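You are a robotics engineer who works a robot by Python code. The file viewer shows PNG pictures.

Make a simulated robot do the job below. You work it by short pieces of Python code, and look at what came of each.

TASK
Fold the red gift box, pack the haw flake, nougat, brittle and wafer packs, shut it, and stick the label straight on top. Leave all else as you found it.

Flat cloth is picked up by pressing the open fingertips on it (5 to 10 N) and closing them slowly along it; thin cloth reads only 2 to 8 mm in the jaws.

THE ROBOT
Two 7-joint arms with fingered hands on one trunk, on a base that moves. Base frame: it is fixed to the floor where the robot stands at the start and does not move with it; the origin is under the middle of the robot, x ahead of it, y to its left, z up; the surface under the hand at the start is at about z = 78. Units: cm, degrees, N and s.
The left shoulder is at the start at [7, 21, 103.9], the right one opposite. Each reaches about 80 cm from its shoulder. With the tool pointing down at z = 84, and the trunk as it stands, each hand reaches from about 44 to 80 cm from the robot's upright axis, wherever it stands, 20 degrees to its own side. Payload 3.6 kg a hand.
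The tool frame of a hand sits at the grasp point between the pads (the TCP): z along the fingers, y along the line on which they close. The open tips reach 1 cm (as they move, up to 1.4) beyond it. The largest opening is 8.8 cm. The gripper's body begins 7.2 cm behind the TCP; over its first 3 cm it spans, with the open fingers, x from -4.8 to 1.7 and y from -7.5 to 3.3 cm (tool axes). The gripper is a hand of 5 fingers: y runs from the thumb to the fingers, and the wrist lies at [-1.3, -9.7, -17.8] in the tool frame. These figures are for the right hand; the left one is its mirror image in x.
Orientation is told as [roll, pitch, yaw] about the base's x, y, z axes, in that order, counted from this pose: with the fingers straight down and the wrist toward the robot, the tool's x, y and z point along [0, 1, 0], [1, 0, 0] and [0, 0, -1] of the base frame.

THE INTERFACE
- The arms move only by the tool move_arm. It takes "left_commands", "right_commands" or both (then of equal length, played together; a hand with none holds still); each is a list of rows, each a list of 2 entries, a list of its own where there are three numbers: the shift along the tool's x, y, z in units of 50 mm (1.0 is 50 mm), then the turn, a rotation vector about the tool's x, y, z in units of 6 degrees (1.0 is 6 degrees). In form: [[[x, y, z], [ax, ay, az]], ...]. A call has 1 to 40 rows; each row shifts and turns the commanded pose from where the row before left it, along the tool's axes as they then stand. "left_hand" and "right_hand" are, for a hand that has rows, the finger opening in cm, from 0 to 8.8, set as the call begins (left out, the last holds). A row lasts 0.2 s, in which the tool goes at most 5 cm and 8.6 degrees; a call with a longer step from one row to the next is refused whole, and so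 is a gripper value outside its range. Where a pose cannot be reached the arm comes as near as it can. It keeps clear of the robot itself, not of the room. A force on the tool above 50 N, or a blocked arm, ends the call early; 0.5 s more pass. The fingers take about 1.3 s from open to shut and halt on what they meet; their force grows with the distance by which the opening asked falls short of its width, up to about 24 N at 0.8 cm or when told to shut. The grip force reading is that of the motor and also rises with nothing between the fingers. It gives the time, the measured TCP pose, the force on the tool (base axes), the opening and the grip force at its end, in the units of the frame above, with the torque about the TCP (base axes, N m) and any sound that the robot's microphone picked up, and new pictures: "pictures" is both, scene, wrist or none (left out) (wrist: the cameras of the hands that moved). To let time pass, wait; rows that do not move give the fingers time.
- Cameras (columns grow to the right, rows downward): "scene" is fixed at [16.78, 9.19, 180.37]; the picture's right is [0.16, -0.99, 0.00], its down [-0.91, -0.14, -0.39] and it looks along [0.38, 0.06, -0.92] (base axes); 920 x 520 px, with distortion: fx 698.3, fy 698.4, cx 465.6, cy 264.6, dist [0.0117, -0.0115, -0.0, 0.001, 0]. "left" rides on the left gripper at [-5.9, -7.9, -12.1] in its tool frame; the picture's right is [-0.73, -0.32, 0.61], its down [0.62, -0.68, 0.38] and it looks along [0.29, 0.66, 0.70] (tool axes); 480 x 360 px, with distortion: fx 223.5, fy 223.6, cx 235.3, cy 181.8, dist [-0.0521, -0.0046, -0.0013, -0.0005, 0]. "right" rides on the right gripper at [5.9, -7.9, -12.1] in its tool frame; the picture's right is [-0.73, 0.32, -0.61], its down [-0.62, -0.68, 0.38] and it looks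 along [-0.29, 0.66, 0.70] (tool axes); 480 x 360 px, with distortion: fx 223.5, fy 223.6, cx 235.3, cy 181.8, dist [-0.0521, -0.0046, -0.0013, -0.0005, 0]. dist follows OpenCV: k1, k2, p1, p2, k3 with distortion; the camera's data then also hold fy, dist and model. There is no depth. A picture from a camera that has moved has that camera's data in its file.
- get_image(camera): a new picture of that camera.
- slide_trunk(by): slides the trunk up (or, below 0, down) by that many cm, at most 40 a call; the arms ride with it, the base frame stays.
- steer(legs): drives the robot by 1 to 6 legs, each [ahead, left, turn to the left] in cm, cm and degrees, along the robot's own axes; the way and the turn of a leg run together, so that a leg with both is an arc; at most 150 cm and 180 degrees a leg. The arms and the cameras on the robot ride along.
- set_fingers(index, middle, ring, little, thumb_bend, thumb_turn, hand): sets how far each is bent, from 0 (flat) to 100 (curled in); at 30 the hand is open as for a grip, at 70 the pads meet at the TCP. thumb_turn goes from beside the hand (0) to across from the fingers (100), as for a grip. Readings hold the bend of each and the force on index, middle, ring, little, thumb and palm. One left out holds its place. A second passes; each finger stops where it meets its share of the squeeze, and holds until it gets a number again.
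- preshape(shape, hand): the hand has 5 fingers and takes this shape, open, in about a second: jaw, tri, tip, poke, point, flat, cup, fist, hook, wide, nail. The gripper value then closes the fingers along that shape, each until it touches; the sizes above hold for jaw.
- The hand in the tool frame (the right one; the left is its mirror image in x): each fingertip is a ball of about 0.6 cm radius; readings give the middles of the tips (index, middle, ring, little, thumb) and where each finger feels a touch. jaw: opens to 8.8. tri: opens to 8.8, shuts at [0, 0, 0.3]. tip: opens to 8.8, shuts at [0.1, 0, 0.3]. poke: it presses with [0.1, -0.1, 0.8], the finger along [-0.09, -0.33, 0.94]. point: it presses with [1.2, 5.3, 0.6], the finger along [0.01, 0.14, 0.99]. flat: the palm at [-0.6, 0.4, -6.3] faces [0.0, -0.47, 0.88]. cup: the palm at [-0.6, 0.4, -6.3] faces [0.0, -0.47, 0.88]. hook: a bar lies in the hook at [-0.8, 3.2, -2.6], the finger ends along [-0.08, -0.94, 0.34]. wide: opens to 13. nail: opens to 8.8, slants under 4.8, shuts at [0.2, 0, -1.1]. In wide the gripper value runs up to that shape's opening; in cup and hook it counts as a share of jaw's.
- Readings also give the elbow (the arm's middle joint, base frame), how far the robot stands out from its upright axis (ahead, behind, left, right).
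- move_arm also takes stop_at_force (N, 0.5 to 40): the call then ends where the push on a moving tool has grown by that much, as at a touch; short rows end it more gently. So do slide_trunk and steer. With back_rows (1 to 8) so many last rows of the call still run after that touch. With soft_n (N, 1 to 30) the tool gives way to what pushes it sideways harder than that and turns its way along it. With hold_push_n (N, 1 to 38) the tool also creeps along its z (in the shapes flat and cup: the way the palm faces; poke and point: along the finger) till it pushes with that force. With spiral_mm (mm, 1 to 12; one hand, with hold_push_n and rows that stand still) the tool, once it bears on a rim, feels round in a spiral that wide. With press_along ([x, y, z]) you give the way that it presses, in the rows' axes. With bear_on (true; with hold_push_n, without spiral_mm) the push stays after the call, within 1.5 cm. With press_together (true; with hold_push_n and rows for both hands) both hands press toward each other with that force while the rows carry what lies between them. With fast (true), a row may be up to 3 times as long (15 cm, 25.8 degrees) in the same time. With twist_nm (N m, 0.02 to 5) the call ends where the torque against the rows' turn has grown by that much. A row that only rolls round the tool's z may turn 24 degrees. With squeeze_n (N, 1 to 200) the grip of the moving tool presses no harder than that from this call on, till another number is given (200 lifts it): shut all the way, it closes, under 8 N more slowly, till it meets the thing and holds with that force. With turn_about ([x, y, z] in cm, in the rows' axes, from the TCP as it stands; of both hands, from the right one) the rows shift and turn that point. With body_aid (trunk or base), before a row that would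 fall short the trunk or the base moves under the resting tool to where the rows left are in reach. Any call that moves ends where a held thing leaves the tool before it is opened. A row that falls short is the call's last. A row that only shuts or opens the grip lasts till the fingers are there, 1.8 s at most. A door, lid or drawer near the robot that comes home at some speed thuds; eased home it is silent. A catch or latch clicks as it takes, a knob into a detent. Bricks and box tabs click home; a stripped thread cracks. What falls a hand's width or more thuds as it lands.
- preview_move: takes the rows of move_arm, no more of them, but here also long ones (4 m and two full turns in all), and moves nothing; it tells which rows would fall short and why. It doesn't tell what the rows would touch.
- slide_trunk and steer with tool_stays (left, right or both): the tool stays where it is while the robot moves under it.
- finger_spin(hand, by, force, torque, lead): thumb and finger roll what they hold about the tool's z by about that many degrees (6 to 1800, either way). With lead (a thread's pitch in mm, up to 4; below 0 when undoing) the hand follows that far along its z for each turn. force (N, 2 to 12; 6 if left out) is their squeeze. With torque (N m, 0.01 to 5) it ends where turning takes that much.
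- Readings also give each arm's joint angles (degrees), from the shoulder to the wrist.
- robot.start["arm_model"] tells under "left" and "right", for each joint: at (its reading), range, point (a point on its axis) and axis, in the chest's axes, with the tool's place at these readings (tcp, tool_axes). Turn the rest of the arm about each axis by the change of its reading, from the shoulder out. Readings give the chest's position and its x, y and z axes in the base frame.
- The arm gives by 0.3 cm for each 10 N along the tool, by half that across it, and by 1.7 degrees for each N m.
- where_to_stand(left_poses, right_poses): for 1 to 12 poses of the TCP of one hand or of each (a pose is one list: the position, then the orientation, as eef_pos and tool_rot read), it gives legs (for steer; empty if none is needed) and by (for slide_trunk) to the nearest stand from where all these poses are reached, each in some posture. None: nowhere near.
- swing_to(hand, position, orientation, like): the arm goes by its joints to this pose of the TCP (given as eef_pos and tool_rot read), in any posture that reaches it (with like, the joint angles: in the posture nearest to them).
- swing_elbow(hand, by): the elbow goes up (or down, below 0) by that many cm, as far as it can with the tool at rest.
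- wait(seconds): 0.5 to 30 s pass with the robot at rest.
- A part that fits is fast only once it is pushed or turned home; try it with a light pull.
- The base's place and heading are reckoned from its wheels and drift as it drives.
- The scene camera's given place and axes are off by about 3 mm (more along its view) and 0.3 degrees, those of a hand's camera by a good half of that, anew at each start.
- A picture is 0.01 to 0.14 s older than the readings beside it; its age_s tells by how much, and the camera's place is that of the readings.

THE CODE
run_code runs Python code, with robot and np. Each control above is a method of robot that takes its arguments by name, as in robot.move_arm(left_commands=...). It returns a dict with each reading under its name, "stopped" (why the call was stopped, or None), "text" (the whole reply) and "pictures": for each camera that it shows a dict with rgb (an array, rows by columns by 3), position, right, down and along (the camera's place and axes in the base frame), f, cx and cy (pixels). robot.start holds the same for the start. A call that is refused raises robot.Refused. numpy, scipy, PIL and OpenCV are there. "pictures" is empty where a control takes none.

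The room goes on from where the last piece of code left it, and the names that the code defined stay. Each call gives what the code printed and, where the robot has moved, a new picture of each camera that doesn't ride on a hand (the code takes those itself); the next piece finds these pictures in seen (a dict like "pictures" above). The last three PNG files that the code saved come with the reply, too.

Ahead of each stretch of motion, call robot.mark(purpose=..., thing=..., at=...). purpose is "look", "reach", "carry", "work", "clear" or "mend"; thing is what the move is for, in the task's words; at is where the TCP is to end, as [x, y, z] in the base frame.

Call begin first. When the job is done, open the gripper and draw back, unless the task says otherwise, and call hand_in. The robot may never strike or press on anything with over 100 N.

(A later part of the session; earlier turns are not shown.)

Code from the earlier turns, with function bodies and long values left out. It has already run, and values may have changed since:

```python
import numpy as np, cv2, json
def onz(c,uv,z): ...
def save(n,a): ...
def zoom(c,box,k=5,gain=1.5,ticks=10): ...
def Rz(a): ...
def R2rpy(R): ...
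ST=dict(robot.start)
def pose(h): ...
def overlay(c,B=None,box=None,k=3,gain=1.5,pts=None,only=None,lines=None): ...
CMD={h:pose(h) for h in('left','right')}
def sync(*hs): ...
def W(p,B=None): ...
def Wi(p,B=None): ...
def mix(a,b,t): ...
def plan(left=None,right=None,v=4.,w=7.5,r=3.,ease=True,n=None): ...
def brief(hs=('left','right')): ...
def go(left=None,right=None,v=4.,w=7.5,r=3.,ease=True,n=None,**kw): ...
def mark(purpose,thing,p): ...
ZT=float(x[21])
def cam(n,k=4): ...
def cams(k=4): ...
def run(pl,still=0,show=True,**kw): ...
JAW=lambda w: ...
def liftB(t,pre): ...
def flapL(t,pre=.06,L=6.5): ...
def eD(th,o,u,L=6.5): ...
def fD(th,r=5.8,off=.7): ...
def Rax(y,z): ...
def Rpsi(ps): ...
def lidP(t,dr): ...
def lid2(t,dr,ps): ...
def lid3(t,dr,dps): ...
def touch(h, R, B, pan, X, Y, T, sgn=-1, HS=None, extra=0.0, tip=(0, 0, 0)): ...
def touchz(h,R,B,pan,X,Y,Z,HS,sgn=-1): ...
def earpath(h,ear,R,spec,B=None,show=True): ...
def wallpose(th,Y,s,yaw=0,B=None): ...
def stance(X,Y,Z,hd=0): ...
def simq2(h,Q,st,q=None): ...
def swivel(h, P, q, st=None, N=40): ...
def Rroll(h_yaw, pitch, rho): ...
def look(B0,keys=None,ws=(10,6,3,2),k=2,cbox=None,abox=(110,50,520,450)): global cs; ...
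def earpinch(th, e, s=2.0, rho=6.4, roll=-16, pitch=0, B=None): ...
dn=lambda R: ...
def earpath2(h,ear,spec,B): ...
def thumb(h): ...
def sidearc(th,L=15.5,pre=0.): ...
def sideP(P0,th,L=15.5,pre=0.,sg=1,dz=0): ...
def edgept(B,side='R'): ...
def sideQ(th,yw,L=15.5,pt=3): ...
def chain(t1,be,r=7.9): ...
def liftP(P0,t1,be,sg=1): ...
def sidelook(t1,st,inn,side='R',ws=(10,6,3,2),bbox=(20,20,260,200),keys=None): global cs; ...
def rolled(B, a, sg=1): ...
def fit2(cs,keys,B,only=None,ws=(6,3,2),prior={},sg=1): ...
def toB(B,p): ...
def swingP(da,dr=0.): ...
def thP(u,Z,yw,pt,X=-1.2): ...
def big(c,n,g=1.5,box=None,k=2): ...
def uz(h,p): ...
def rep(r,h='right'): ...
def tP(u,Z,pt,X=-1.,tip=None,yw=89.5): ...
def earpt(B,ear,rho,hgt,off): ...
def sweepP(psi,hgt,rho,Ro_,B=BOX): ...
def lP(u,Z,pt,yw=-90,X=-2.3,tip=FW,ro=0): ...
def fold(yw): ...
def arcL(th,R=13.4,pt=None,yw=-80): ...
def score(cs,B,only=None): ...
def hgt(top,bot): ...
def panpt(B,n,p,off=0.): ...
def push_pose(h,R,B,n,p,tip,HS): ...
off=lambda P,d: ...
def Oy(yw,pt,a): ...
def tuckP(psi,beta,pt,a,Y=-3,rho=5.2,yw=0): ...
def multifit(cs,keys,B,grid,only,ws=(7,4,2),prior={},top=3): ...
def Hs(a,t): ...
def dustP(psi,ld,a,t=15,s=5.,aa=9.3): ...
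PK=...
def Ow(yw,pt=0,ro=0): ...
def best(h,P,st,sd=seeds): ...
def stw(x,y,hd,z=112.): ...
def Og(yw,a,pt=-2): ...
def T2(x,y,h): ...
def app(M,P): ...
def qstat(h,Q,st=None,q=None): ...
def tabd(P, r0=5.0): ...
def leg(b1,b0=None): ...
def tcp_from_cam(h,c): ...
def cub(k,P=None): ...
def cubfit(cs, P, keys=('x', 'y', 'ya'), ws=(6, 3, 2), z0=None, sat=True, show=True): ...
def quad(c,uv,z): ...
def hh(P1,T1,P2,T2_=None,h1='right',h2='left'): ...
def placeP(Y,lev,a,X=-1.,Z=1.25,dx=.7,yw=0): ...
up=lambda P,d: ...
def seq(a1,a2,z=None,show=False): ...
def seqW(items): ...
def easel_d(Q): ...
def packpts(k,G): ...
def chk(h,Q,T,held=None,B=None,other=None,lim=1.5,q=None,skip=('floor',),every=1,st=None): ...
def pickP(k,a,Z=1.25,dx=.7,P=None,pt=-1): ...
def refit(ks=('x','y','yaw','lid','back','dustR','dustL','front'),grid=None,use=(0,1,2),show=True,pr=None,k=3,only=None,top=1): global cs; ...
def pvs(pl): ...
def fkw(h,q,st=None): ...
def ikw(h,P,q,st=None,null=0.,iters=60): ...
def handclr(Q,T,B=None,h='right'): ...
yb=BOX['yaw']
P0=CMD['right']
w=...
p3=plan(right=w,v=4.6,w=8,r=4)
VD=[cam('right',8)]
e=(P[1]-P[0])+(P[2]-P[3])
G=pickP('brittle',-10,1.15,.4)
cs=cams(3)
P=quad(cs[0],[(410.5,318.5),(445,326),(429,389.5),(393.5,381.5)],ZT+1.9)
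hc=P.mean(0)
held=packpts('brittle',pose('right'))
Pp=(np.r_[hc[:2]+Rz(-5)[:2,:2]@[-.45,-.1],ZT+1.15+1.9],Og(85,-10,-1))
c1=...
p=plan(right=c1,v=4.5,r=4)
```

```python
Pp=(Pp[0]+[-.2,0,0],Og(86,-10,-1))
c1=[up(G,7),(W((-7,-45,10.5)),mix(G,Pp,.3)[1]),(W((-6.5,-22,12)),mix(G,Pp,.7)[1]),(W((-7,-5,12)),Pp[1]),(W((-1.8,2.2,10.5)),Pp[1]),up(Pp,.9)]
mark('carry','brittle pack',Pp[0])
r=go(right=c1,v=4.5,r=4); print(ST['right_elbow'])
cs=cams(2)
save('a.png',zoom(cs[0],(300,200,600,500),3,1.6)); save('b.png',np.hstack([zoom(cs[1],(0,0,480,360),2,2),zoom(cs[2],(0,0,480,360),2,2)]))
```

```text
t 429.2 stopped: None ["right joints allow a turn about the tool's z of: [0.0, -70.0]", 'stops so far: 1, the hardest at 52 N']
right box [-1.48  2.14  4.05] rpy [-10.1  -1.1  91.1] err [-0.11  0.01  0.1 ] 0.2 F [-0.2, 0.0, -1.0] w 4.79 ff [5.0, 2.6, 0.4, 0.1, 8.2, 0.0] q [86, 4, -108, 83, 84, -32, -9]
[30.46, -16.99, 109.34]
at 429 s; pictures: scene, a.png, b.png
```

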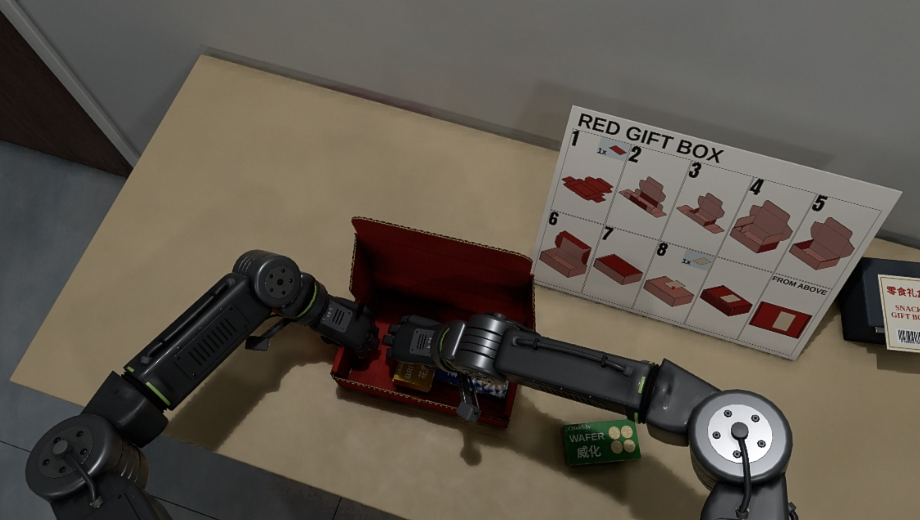

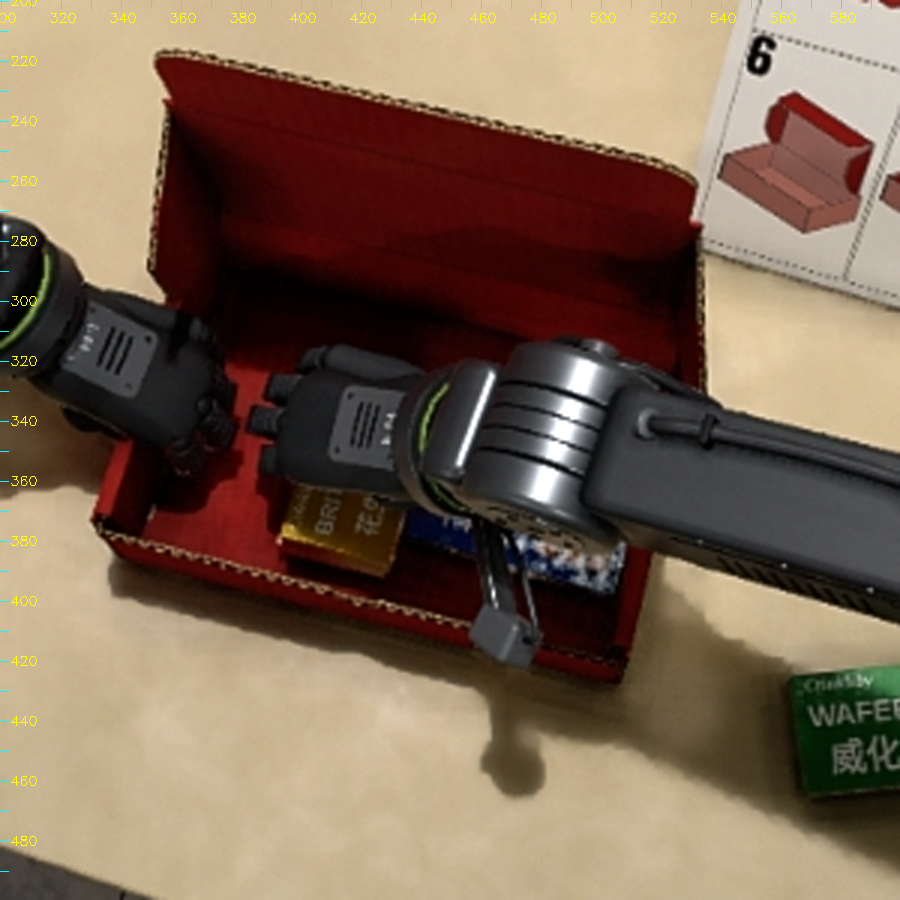

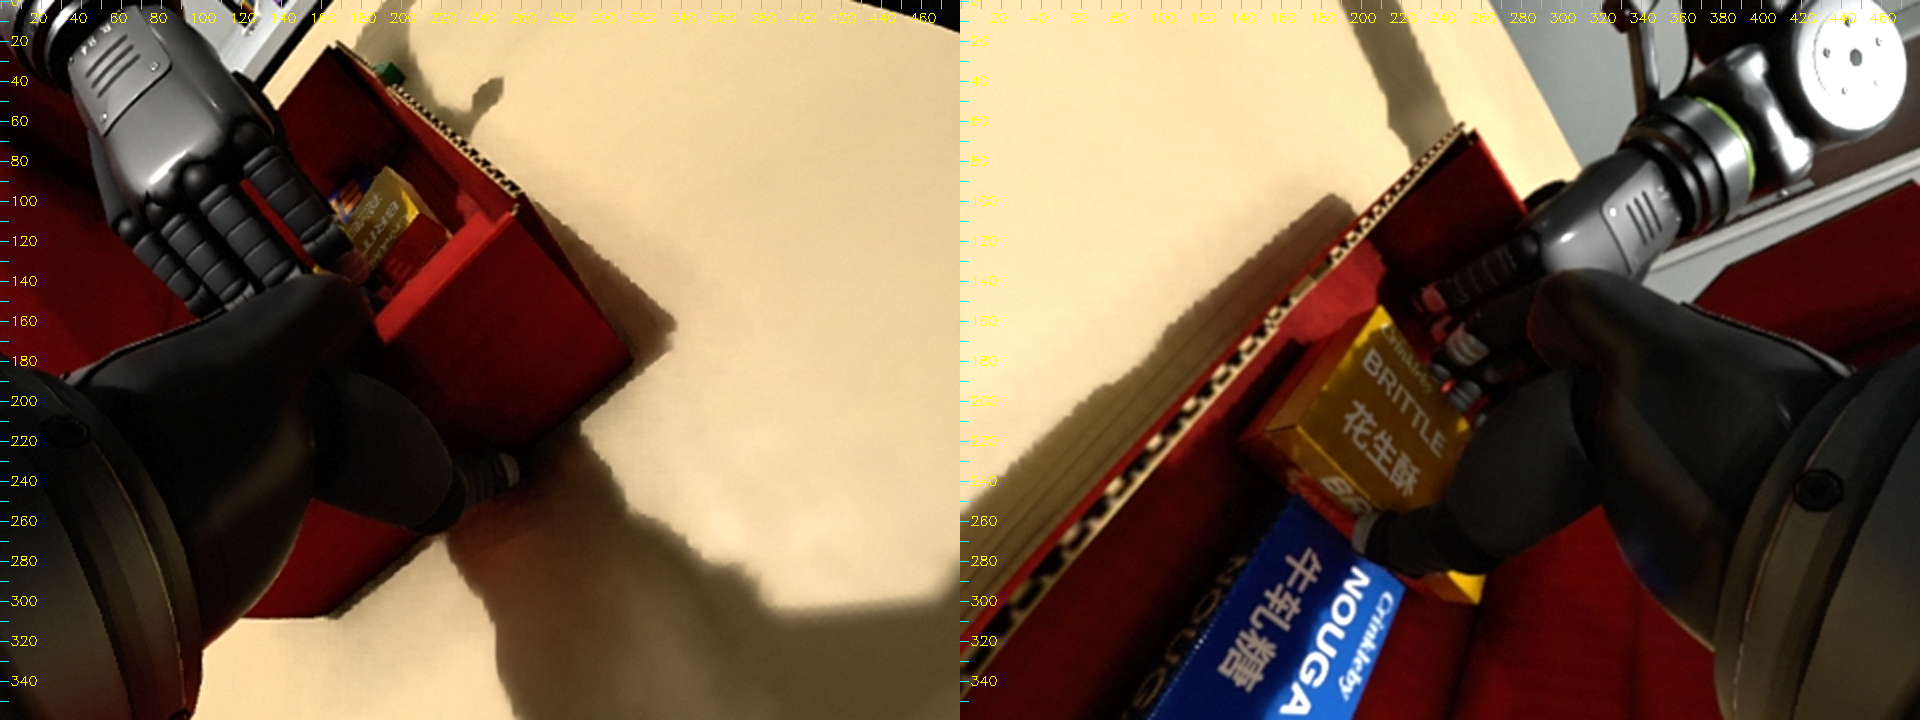

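```python
r=go(right=[(CMD['right'][0]+[.1,.1,-1.6],CMD['right'][1])],n=4,ease=False,stop_at_force=2.5)
mark('clear','brittle pack',pose('right')[0])
r=run({'right':[CMD['right']]},right_hand=6.4)
P0=CMD['right']
G=pickP('wafer',12,1.25,1.3); print(Wi(G[0]))
for X3,f2,f3 in((-7,.25,.7),(-7,.15,.55),(-6.5,.1,.45)):
    w=[(W((-1.7,2.1,7.5)),P0[1]),(W((-5,-1,11.3)),mix(P0,G,.03)[1]),(W((-7.5,-10,11.5)),mix(P0,G,f2)[1]),(W((X3,-21,9.5)),mix(P0,G,f3)[1]),up(G,4),G]
    p3=plan(right=w,v=4.2,w=8,r=4); print(len(p3['right']),qstat('right',p3['right']),handclr(p3['right'][1:],JAW(6.6)),pvs(p3)[:100])
```

```text
t 430.6 stopped: stopped in row 4 (right hand): the force on the tool changed by as much as was asked; the commanded pose now lies on the row's line, as far along as the tool got ["right joints allow a turn about the tool's z of: [0.0, -70.0]", 'stops so far: 1, the hardest at 52 N', "stopped in row 4 (right hand): the force on the tool changed by as much as was asked; the commanded pose now lies on the row's line, as far along as the tool got"]
right box [-1.36  2.17  3.23] rpy [-10.1  -1.1  91.2] err [-0.09 -0.08  0.88] 0.1 F [-0.2, 0.7, 0.2] w 4.79 ff [5.1, 2.6, 1.4, 0.1, 8.8, 0.1] q [85, 3, -108, 82, 83, -32, -10]
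t 432.2 stopped: None ["right joints allow a turn about the tool's z of: [0.0, -70.0]", 'stops so far: 1, the hardest at 52 N']
right box [-1.34  2.15  3.23] rpy [-10.1  -1.1  91.1] err [ 0.02 -0.02  0.  ] 0.1 F [-0.6, -0.4, -0.1] w 6.54 ff [0.1, 0.1, 0.0, 0.1, 0.1, 0.0] q [85, 3, -108, 82, 83, -32, -10]
[ -7.03886806 -24.82765695   1.25      ]
15 {'minm': 10, 'maxe': np.float64(0.0), 'maxdq': 12, 'end': [56, 57, -87, 130, 27, -56, 74], 'elbz': 102} (2.1, 6, 'index', 'stripR') every row is in reach
15 {'minm': 10, 'maxe': np.float64(0.0), 'maxdq': 12, 'end': [55, 57, -87, 130, 27, -56, 74], 'elbz': 102} (2.1, 5, 'index', 'stripR') every row is in reach
16 {'minm': 10, 'maxe': np.float64(0.0), 'maxdq': 12, 'end': [55, 57, -87, 130, 27, -56, 73], 'elbz': 101} (2.1, 5, 'index', 'inR') every row is in reach
at 432 s; pictures: scene
```

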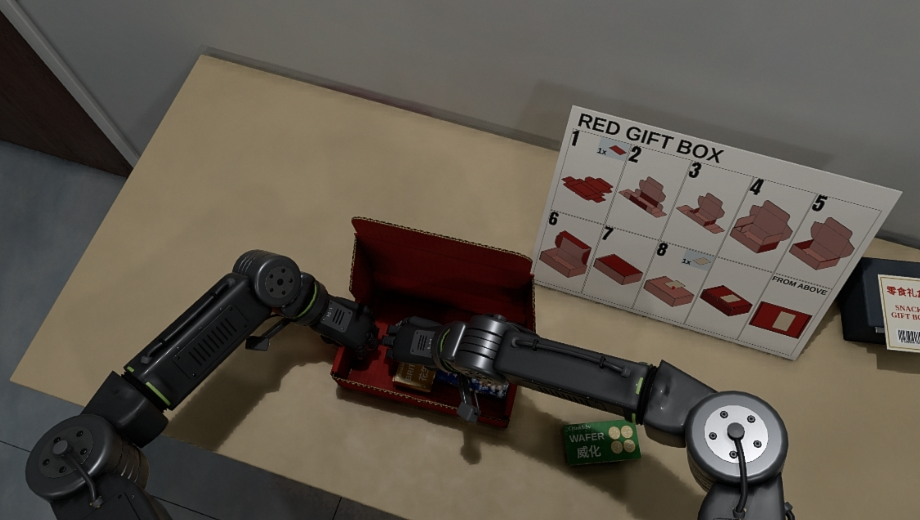

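```python
w=[(W((-1.7,2.0,7.5)),P0[1]),(W((-5,-1,11.5)),mix(P0,G,.03)[1]),(W((-7.5,-10,11.8)),mix(P0,G,.25)[1]),(W((-7,-21,9.5)),mix(P0,G,.75)[1]),up(G,4.5),G]
p3=plan(right=w,v=3.8,w=7.5,r=3.5); t=pvs(p3); print(t)
assert t.startswith('every')
mark('reach','wafer pack',G[0])
r=run(p3,right_hand=7.4)
c=cam('right',2); save('b.png',overlay(c,None,(60,60,420,360),3,lines=cub('wafer')))
```

```text
every row is in reach
t 436.6 stopped: None ["right joints allow a turn about the tool's z of: [90.0, -50.0]", 'stops so far: 1, the hardest at 52 N']
right box [ -7.19 -24.95   1.29] rpy [11.9 -1.1 19. ] err [-0.16 -0.11  0.04] 0.1 F [-0.4, -0.9, -0.7] w 7.46 ff [0.0, 0.1, 0.0, 0.0, 0.1, 0.1] q [69, 56, -103, 131, 25, -53, 83]
at 437 s; pictures: scene, b.png
```

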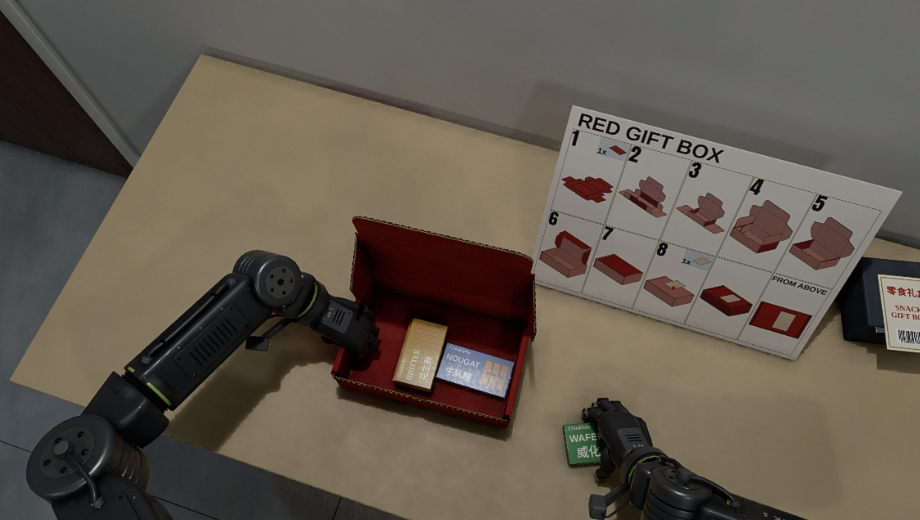

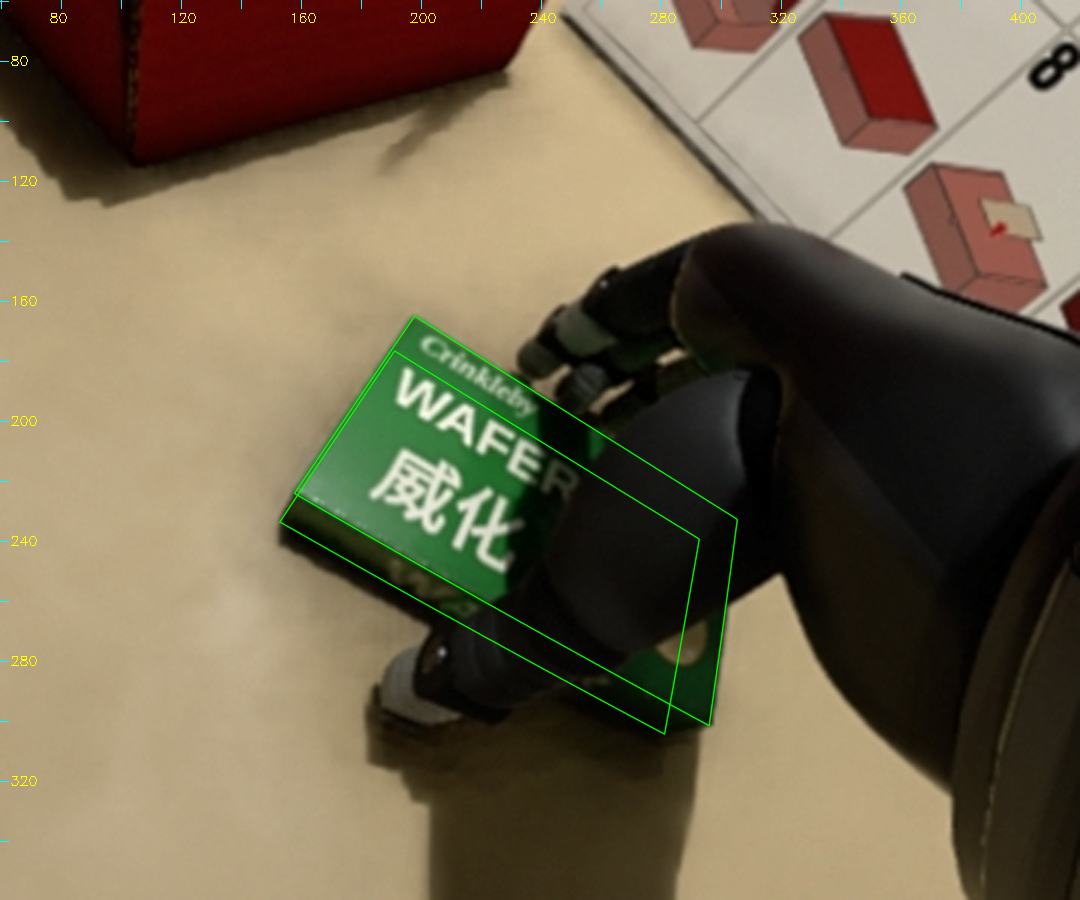

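```python
r=run({'right':[CMD['right']]},still=1,right_hand=0,squeeze_n=9); print(ST['right_touch'])
cs=cams(3); save('a.png',zoom(cs[0],(380,300,540,430),8,1.5))
Pn_=quad(cs[0],[(447,343),(513.5,361.5),(504,397.5),(436.5,378.5)],ZT+1.9)
Pb_=quad(cs[0],[(412,318.5),(446.5,326.5),(431,389.5),(394,381)],ZT+3.6)
```

```text
t 438.5 stopped: None ["right joints allow a turn about the tool's z of: [90.0, -50.0]", 'stops so far: 1, the hardest at 52 N']
right box [ -7.17 -24.95   1.28] rpy [11.9 -1.1 19. ] err [-0.14 -0.11  0.03] 0.1 F [0.8, -1.0, -0.2] w 4.94 ff [4.4, 2.1, 1.6, 0.0, 8.1, 0.0] q [69, 56, -103, 131, 25, -53, 83]
[[0.55, 2.52, 0.35], [-0.87, 2.39, 0.35], [-2.25, 2.33, -0.02], None, [0.09, -2.96, 0.24]]
centre [41.87 11.02 80.1 ] sides [10.23  5.54 10.18  5.57] dirs [-97.2 172.9  83.   -6.6]
centre [42.67 19.13 81.8 ] sides [5.29 9.63 5.47 9.69] dirs [-94.8 176.2  85.8  -4.9]
at 438 s; pictures: scene, a.png
```

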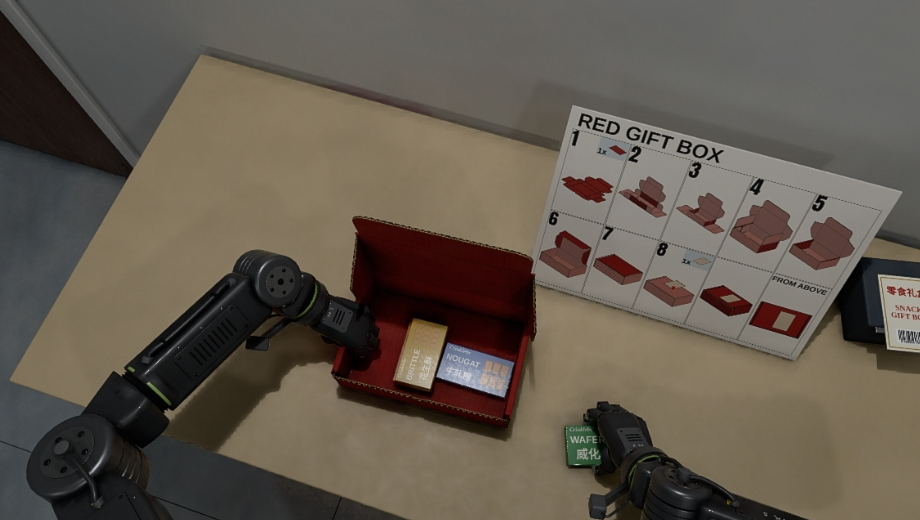

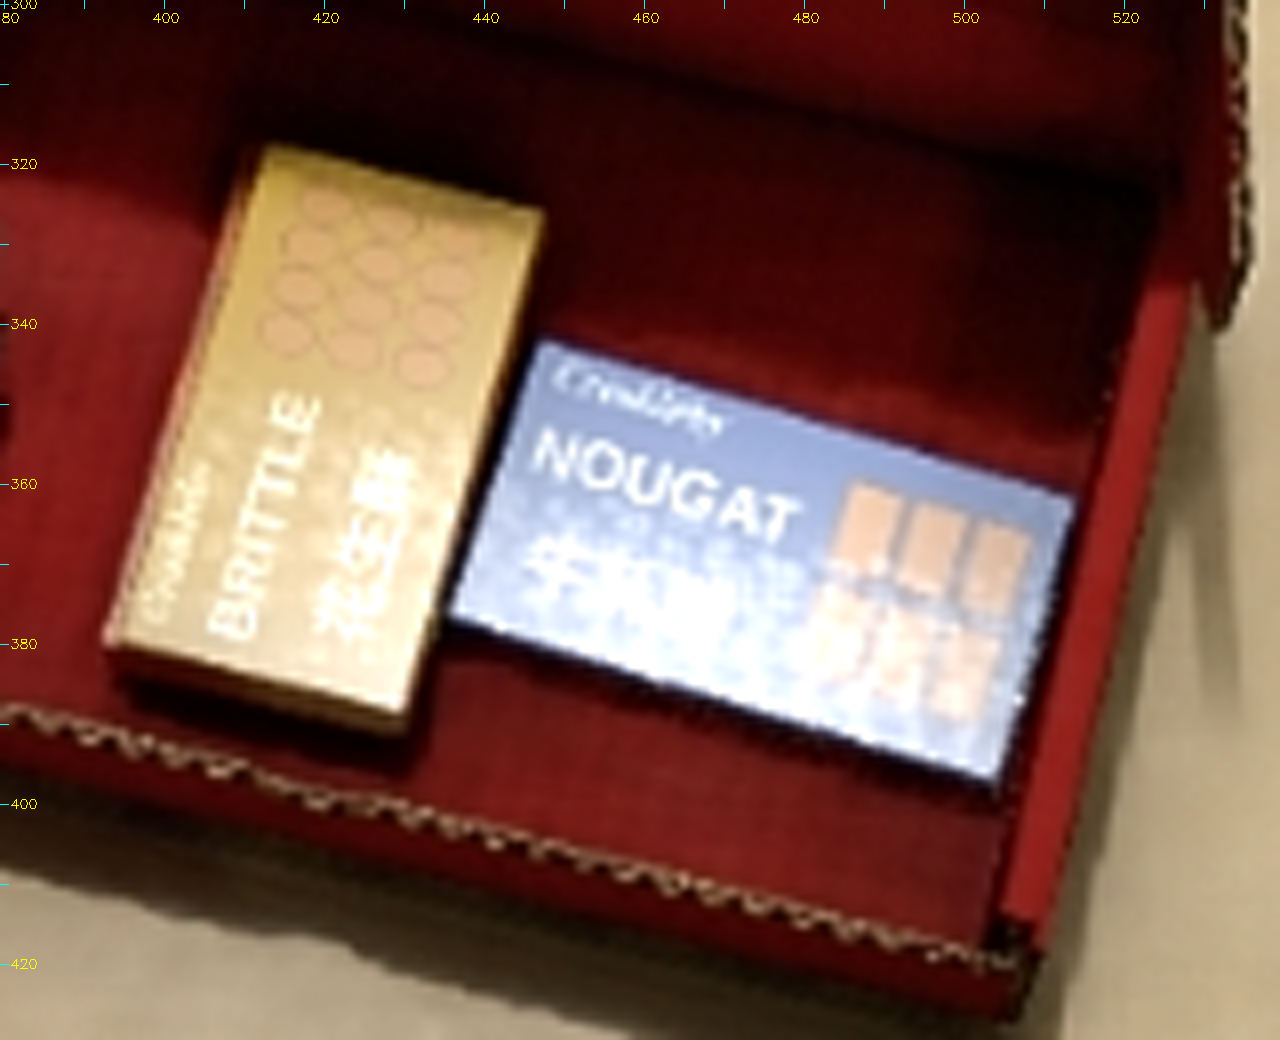

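```python
c=cam('scene',12)
wb=onz(c,np.array([(503.3,408.),(518.3,349.)]),ZT+.17); wt=onz(c,np.array([(504.6,413.),(522.6,335.)]),ZT+7.7); wo=onz(c,np.array([(509.5,414.),(528.3,336.)]),ZT+7.7)
ng=onz(c,np.array([(504,397.2),(513.7,361.7)]),ZT+1.8); nl=onz(c,np.array([(435.8,376.5),(447,342.3)]),ZT+1.8); br=onz(c,np.array([(430.3,389.),(447.3,326.)]),ZT+3.5)
for n,P in(('wall bottom',wb),('wall top inner',wt),('wall top outer',wo),('nougat right',ng),('nougat left',nl),('brittle right',br)): print(n,[Wi(p).round(2).tolist() for p in P])
save('a.png',zoom(c,(490,330,540,430),12,2.2))
cl=cam('left',6); save('b.png',zoom(cl,(100,40,280,180),7,2.5))
```

```text
wall bottom [[-5.24, -11.56, 0.17], [3.98, -11.78, 0.17]]
wall top inner [[-7.41, -11.85, 7.7], [3.88, -11.9, 7.7]]
wall top outer [[-7.38, -12.52, 7.7], [3.93, -12.71, 7.7]]
nougat right [[-4.04, -11.31, 1.8], [1.44, -11.53, 1.8]]
nougat left [[-3.49, -0.96, 1.8], [1.92, -1.24, 1.8]]
brittle right [[-5.82, -0.84, 3.5], [3.88, -0.82, 3.5]]
at 438 s; pictures: a.png, b.png
```

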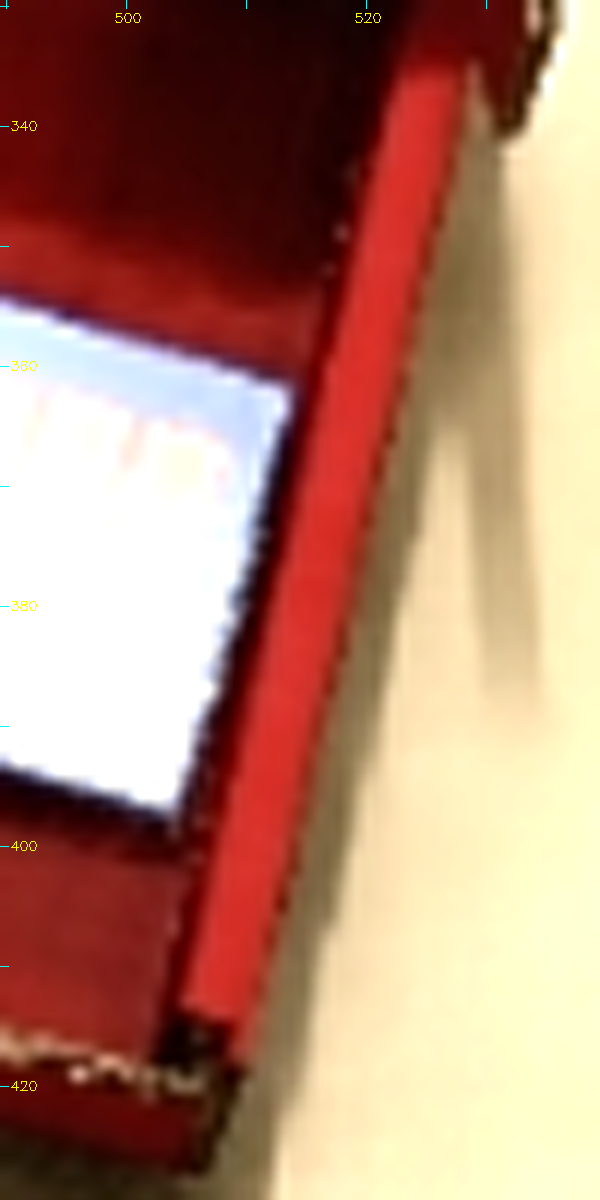

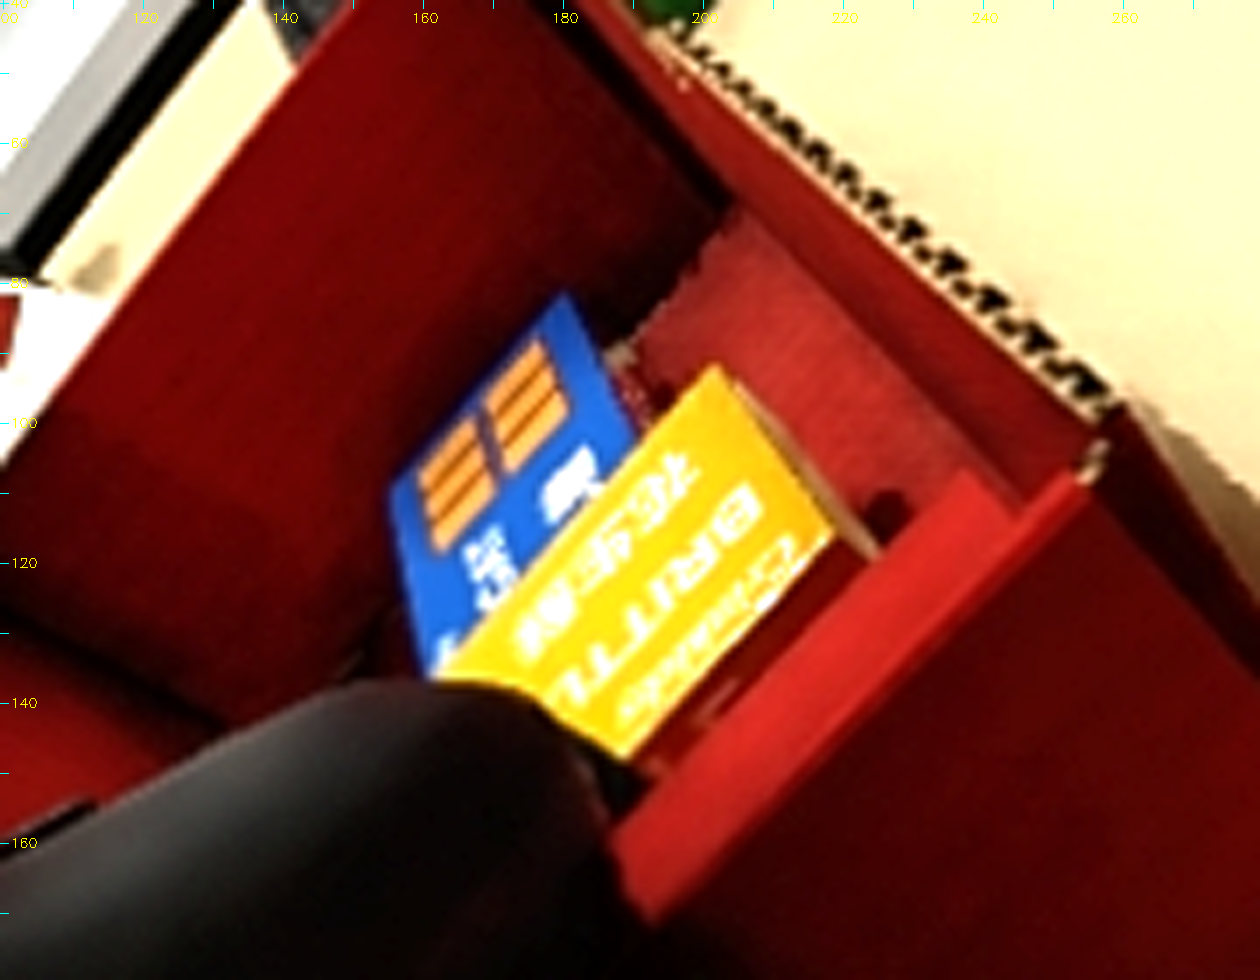

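```python
c=cam('right',4); save('b.png',overlay(c,None,(130,140,330,320),6,2,lines=cub('wafer')))
```

```text
at 438 s; pictures: b.png
```

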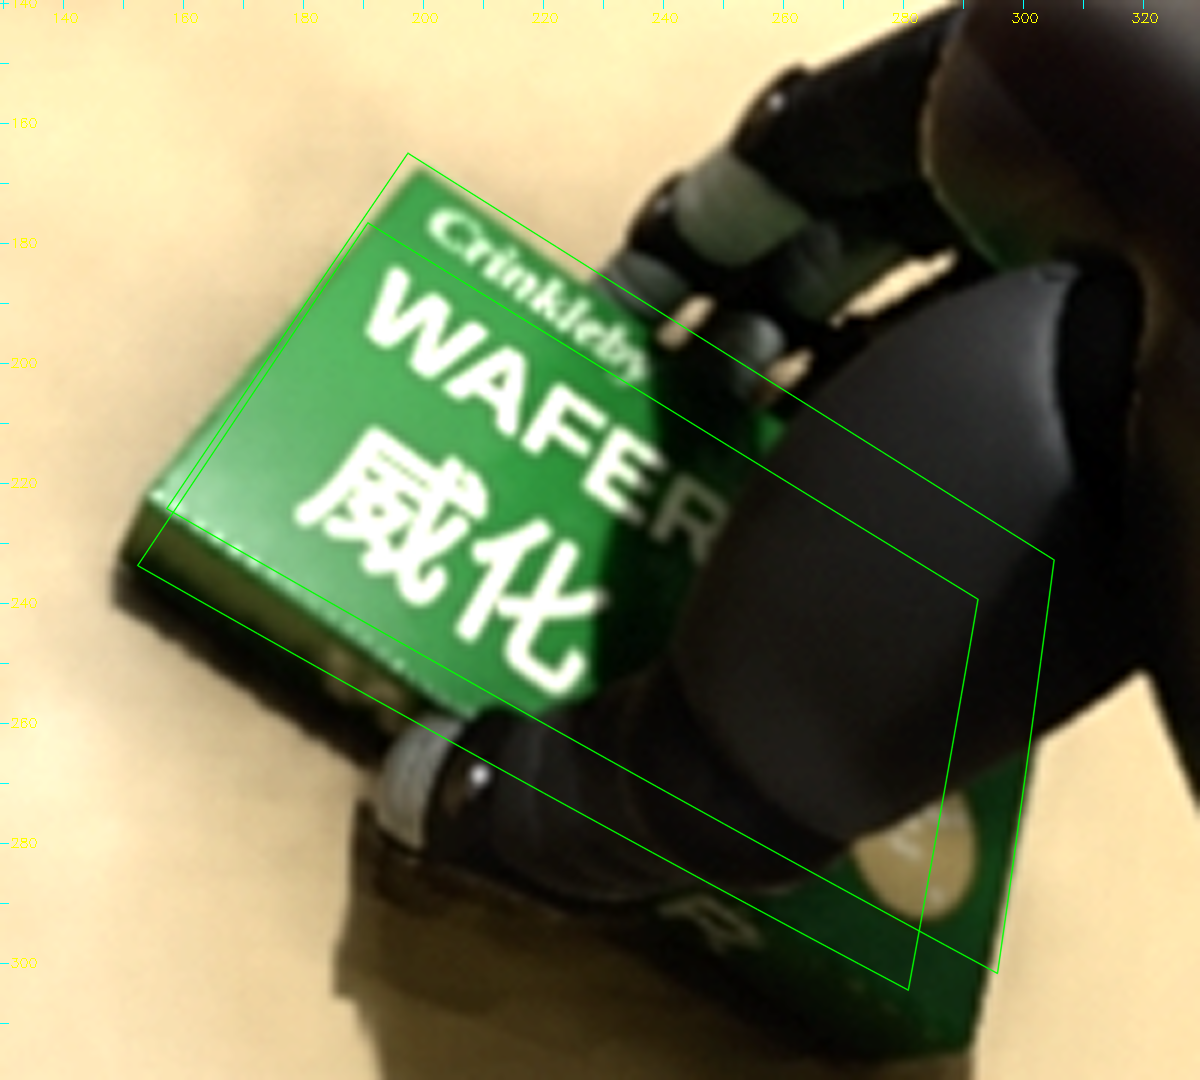

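```python
P=onz(c,np.array([(199,168),(154,222.5),(291,314.)]),ZT+1.65); e=P[2]-P[1]; cen=(P[0]+P[2])/2; ya=np.degrees(np.arctan2(e[1],e[0]))+90
print(P.round(2),cen,ya,np.linalg.norm(e),np.linalg.norm(P[0]-P[1]))
PK['wafer'].update(c=tuple(cen[:2]),ya=ya,L=np.linalg.norm(e),W=5.45,h=1.65)
Gm=pose('right'); held=packpts('wafer',Gm)
tgt=W((-1.0,-6.25,0)); dR=Rz(-6.2-ya); Pp=(np.r_[(tgt+dR@(Gm[0]-cen))[:2],Gm[0][2]+1.8],dR@Gm[1]); print(Wi(Pp[0]),R2rpy(Pp[1]))
c1=[up(Gm,6),(W((-6.5,-22,11.5)),mix(Gm,Pp,.3)[1]),(W((-7,-14,11.8)),mix(Gm,Pp,.7)[1]),(W((-5,-4,11.5)),Pp[1]),(W((-.8,-3.2,9.5)),Pp[1]),(up(Pp,4)[0]+[0,.5,0],Pp[1]),up(Pp,2.2)]
p=plan(right=c1,v=3.6,r=3)
q=chk('right',p['right'],JAW(5.4),held,other=pose('left'),lim=1.8); t=pvs(p); print(t); assert t.startswith('every')
mark('carry','wafer pack',Pp[0])
r=run(p)
cs=cams(3)
save('a.png',zoom(cs[0],(380,300,540,430),7,1.5)); save('b.png',np.hstack([zoom(cs[1],(0,0,480,360),2,2),zoom(cs[2],(0,0,480,360),2,1.5)]))
```

```text
[[ 35.95  -2.88  79.85]
 [ 30.73  -3.73  79.85]
 [ 32.3  -13.64  79.85]] [34.12254143 -8.257429   79.85324085] 8.984787226488464 10.036923278412957 5.288484417604779
[-0.70569318 -5.02504653  3.07675915] [11.9        -1.1        -1.38478723]
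0 [ -7.1 -24.9   2.9] [65, 57, -95, 132, 29, -56, 78] 12  [(1.6, 'pack', 'table')]
1 [ -7.1 -24.8   6.1] [70, 58, -93, 135, 35, -59, 77] 9  []
2 [ -6.9 -23.7   9.1] [81, 55, -99, 137, 39, -62, 83] 7  []
3 [ -6.6 -21.3  11.1] [93, 48, -107, 137, 41, -64, 95] 7  []
4 [ -6.7 -18.2  11.6] [100, 38, -113, 135, 42, -65, 106] 9  []
5 [ -6.8 -15.   11.7] [105, 28, -116, 132, 44, -66, 116] 12  []
6 [ -6.5 -11.8  11.7] [107, 20, -117, 128, 47, -66, 122] 15  []
7 [-5.9 -8.6 11.6] [108, 13, -117, 122, 50, -66, 125] 15  []
8 [-5.1 -5.5 11.5] [108, 6, -116, 116, 53, -65, 125] 16  []
9 [-2.9 -3.6 10.5] [104, 4, -115, 108, 53, -65, 121] 16  []
10 [-0.8 -3.8  8.4] [98, 5, -114, 103, 49, -65, 117] 16  [(1.7, 'pack', 'inR')]
11 [-0.7 -4.7  6.4] [94, 7, -114, 104, 45, -65, 117] 16  [(0.8, 'pack', 'inR'), (1.2, 'pack', 'earBR'), (1.2, 'pack', 'earFR')]
12 [-0.7 -5.   5.3] [92, 8, -114, 103, 43, -65, 116] 16  [(0.5, 'pack', 'inR'), (0.8, 'pack', 'earBR'), (0.9, 'pack', 'earFR')]
every row is in reach
t 441.7 stopped: None ["right joints allow a turn about the tool's z of: [90.0, -160.0]", 'stops so far: 1, the hardest at 52 N']
right box [-0.63 -5.12  5.29] rpy [12.1 -1.2  3.9] err [ 0.07 -0.1   0.01] 0.2 F [0.5, -1.5, -0.3] w 4.88 ff [4.1, 2.7, 1.3, 0.5, 8.7, 0.0] q [92, 9, -113, 105, 43, -66, 116]
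at 442 s; pictures: scene, a.png, b.png
```

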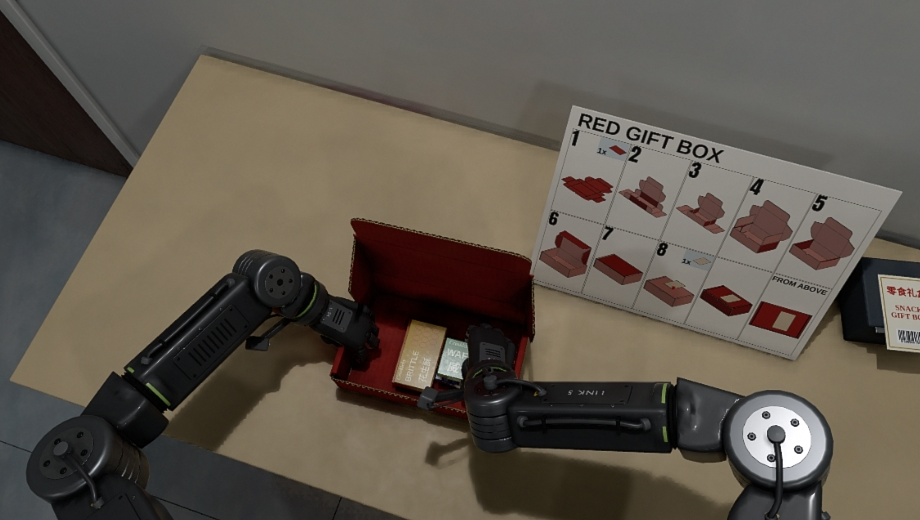

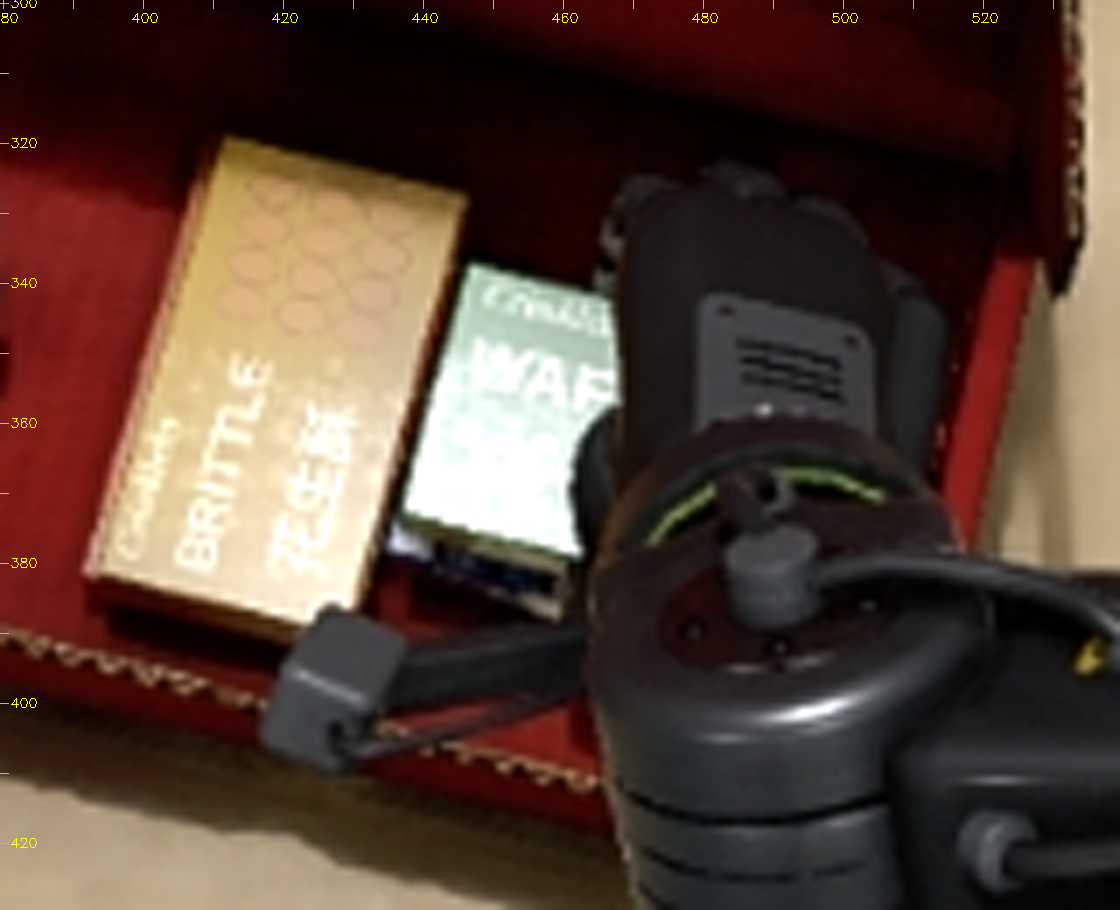

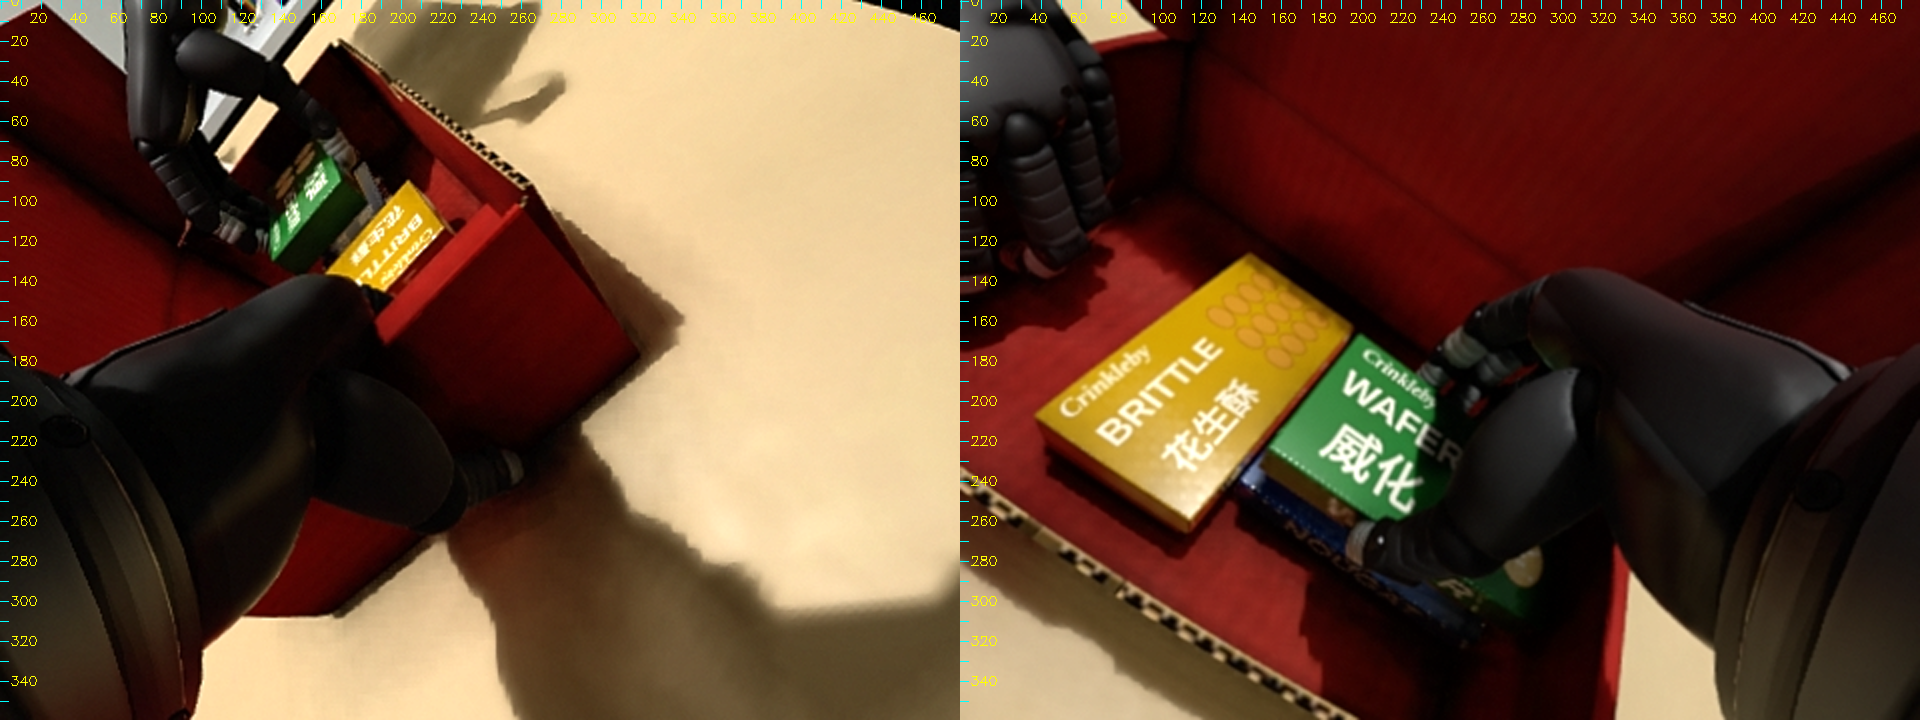

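```python
P1=(CMD['right'][0]+[-.2,.3,-1.2],CMD['right'][1])
r=go(right=[P1,up(P1,-1.7)],n=6,ease=False,stop_at_force=2.5,r=.5)
sync('right')
Gn=(W((-.85,-4.4,1.5)),Og(yb-1,12,-1))
mark('mend','nougat pack, too near the right wall for the dust flap',Gn[0])
p={'right':[CMD['right']]*3+plan(right=[(np.r_[Gn[0][:2],CMD['right'][0][2]-.5],Gn[1]),Gn],n=4,r=.5)['right']}
r=run(p,right_hand=7.0)
cs=cams(2); save('b.png',np.hstack([zoom(cs[1],(0,0,480,360),2,2),zoom(cs[2],(0,0,480,360),2,1.5)]))
```

```text
t 443.5 stopped: stopped in row 6 (right hand): the force on the tool changed by as much as was asked; the commanded pose now lies on the row's line, as far along as the tool got ["right joints allow a turn about the tool's z of: [90.0, -160.0]", 'stops so far: 1, the hardest at 52 N', "stopped in row 6 (right hand): the force on the tool changed by as much as was asked; the commanded pose now lies on the row's line, as far along as the tool got"]
right box [-0.85 -4.83  3.3 ] rpy [12.1 -1.2  3.9] err [ 0.08 -0.09  0.92] 0.2 F [0.3, 0.5, -0.2] w 4.78 ff [4.6, 2.3, 1.5, 0.3, 8.7, 0.1] q [89, 8, -114, 103, 40, -66, 117]
t 446.5 stopped: None ["right joints allow a turn about the tool's z of: [80.0, -170.0]", 'stops so far: 1, the hardest at 52 N']
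right box [-0.87 -4.33  1.53] rpy [11.9 -0.9 -1.1] err [-0.01  0.07  0.03] 0.2 F [0.4, -0.7, 0.7] w 6.86 ff [0.0, 0.0, 0.1, 0.0, 0.0, 0.0] q [86, 5, -114, 100, 39, -69, 120]
at 446 s; pictures: scene, b.png
```

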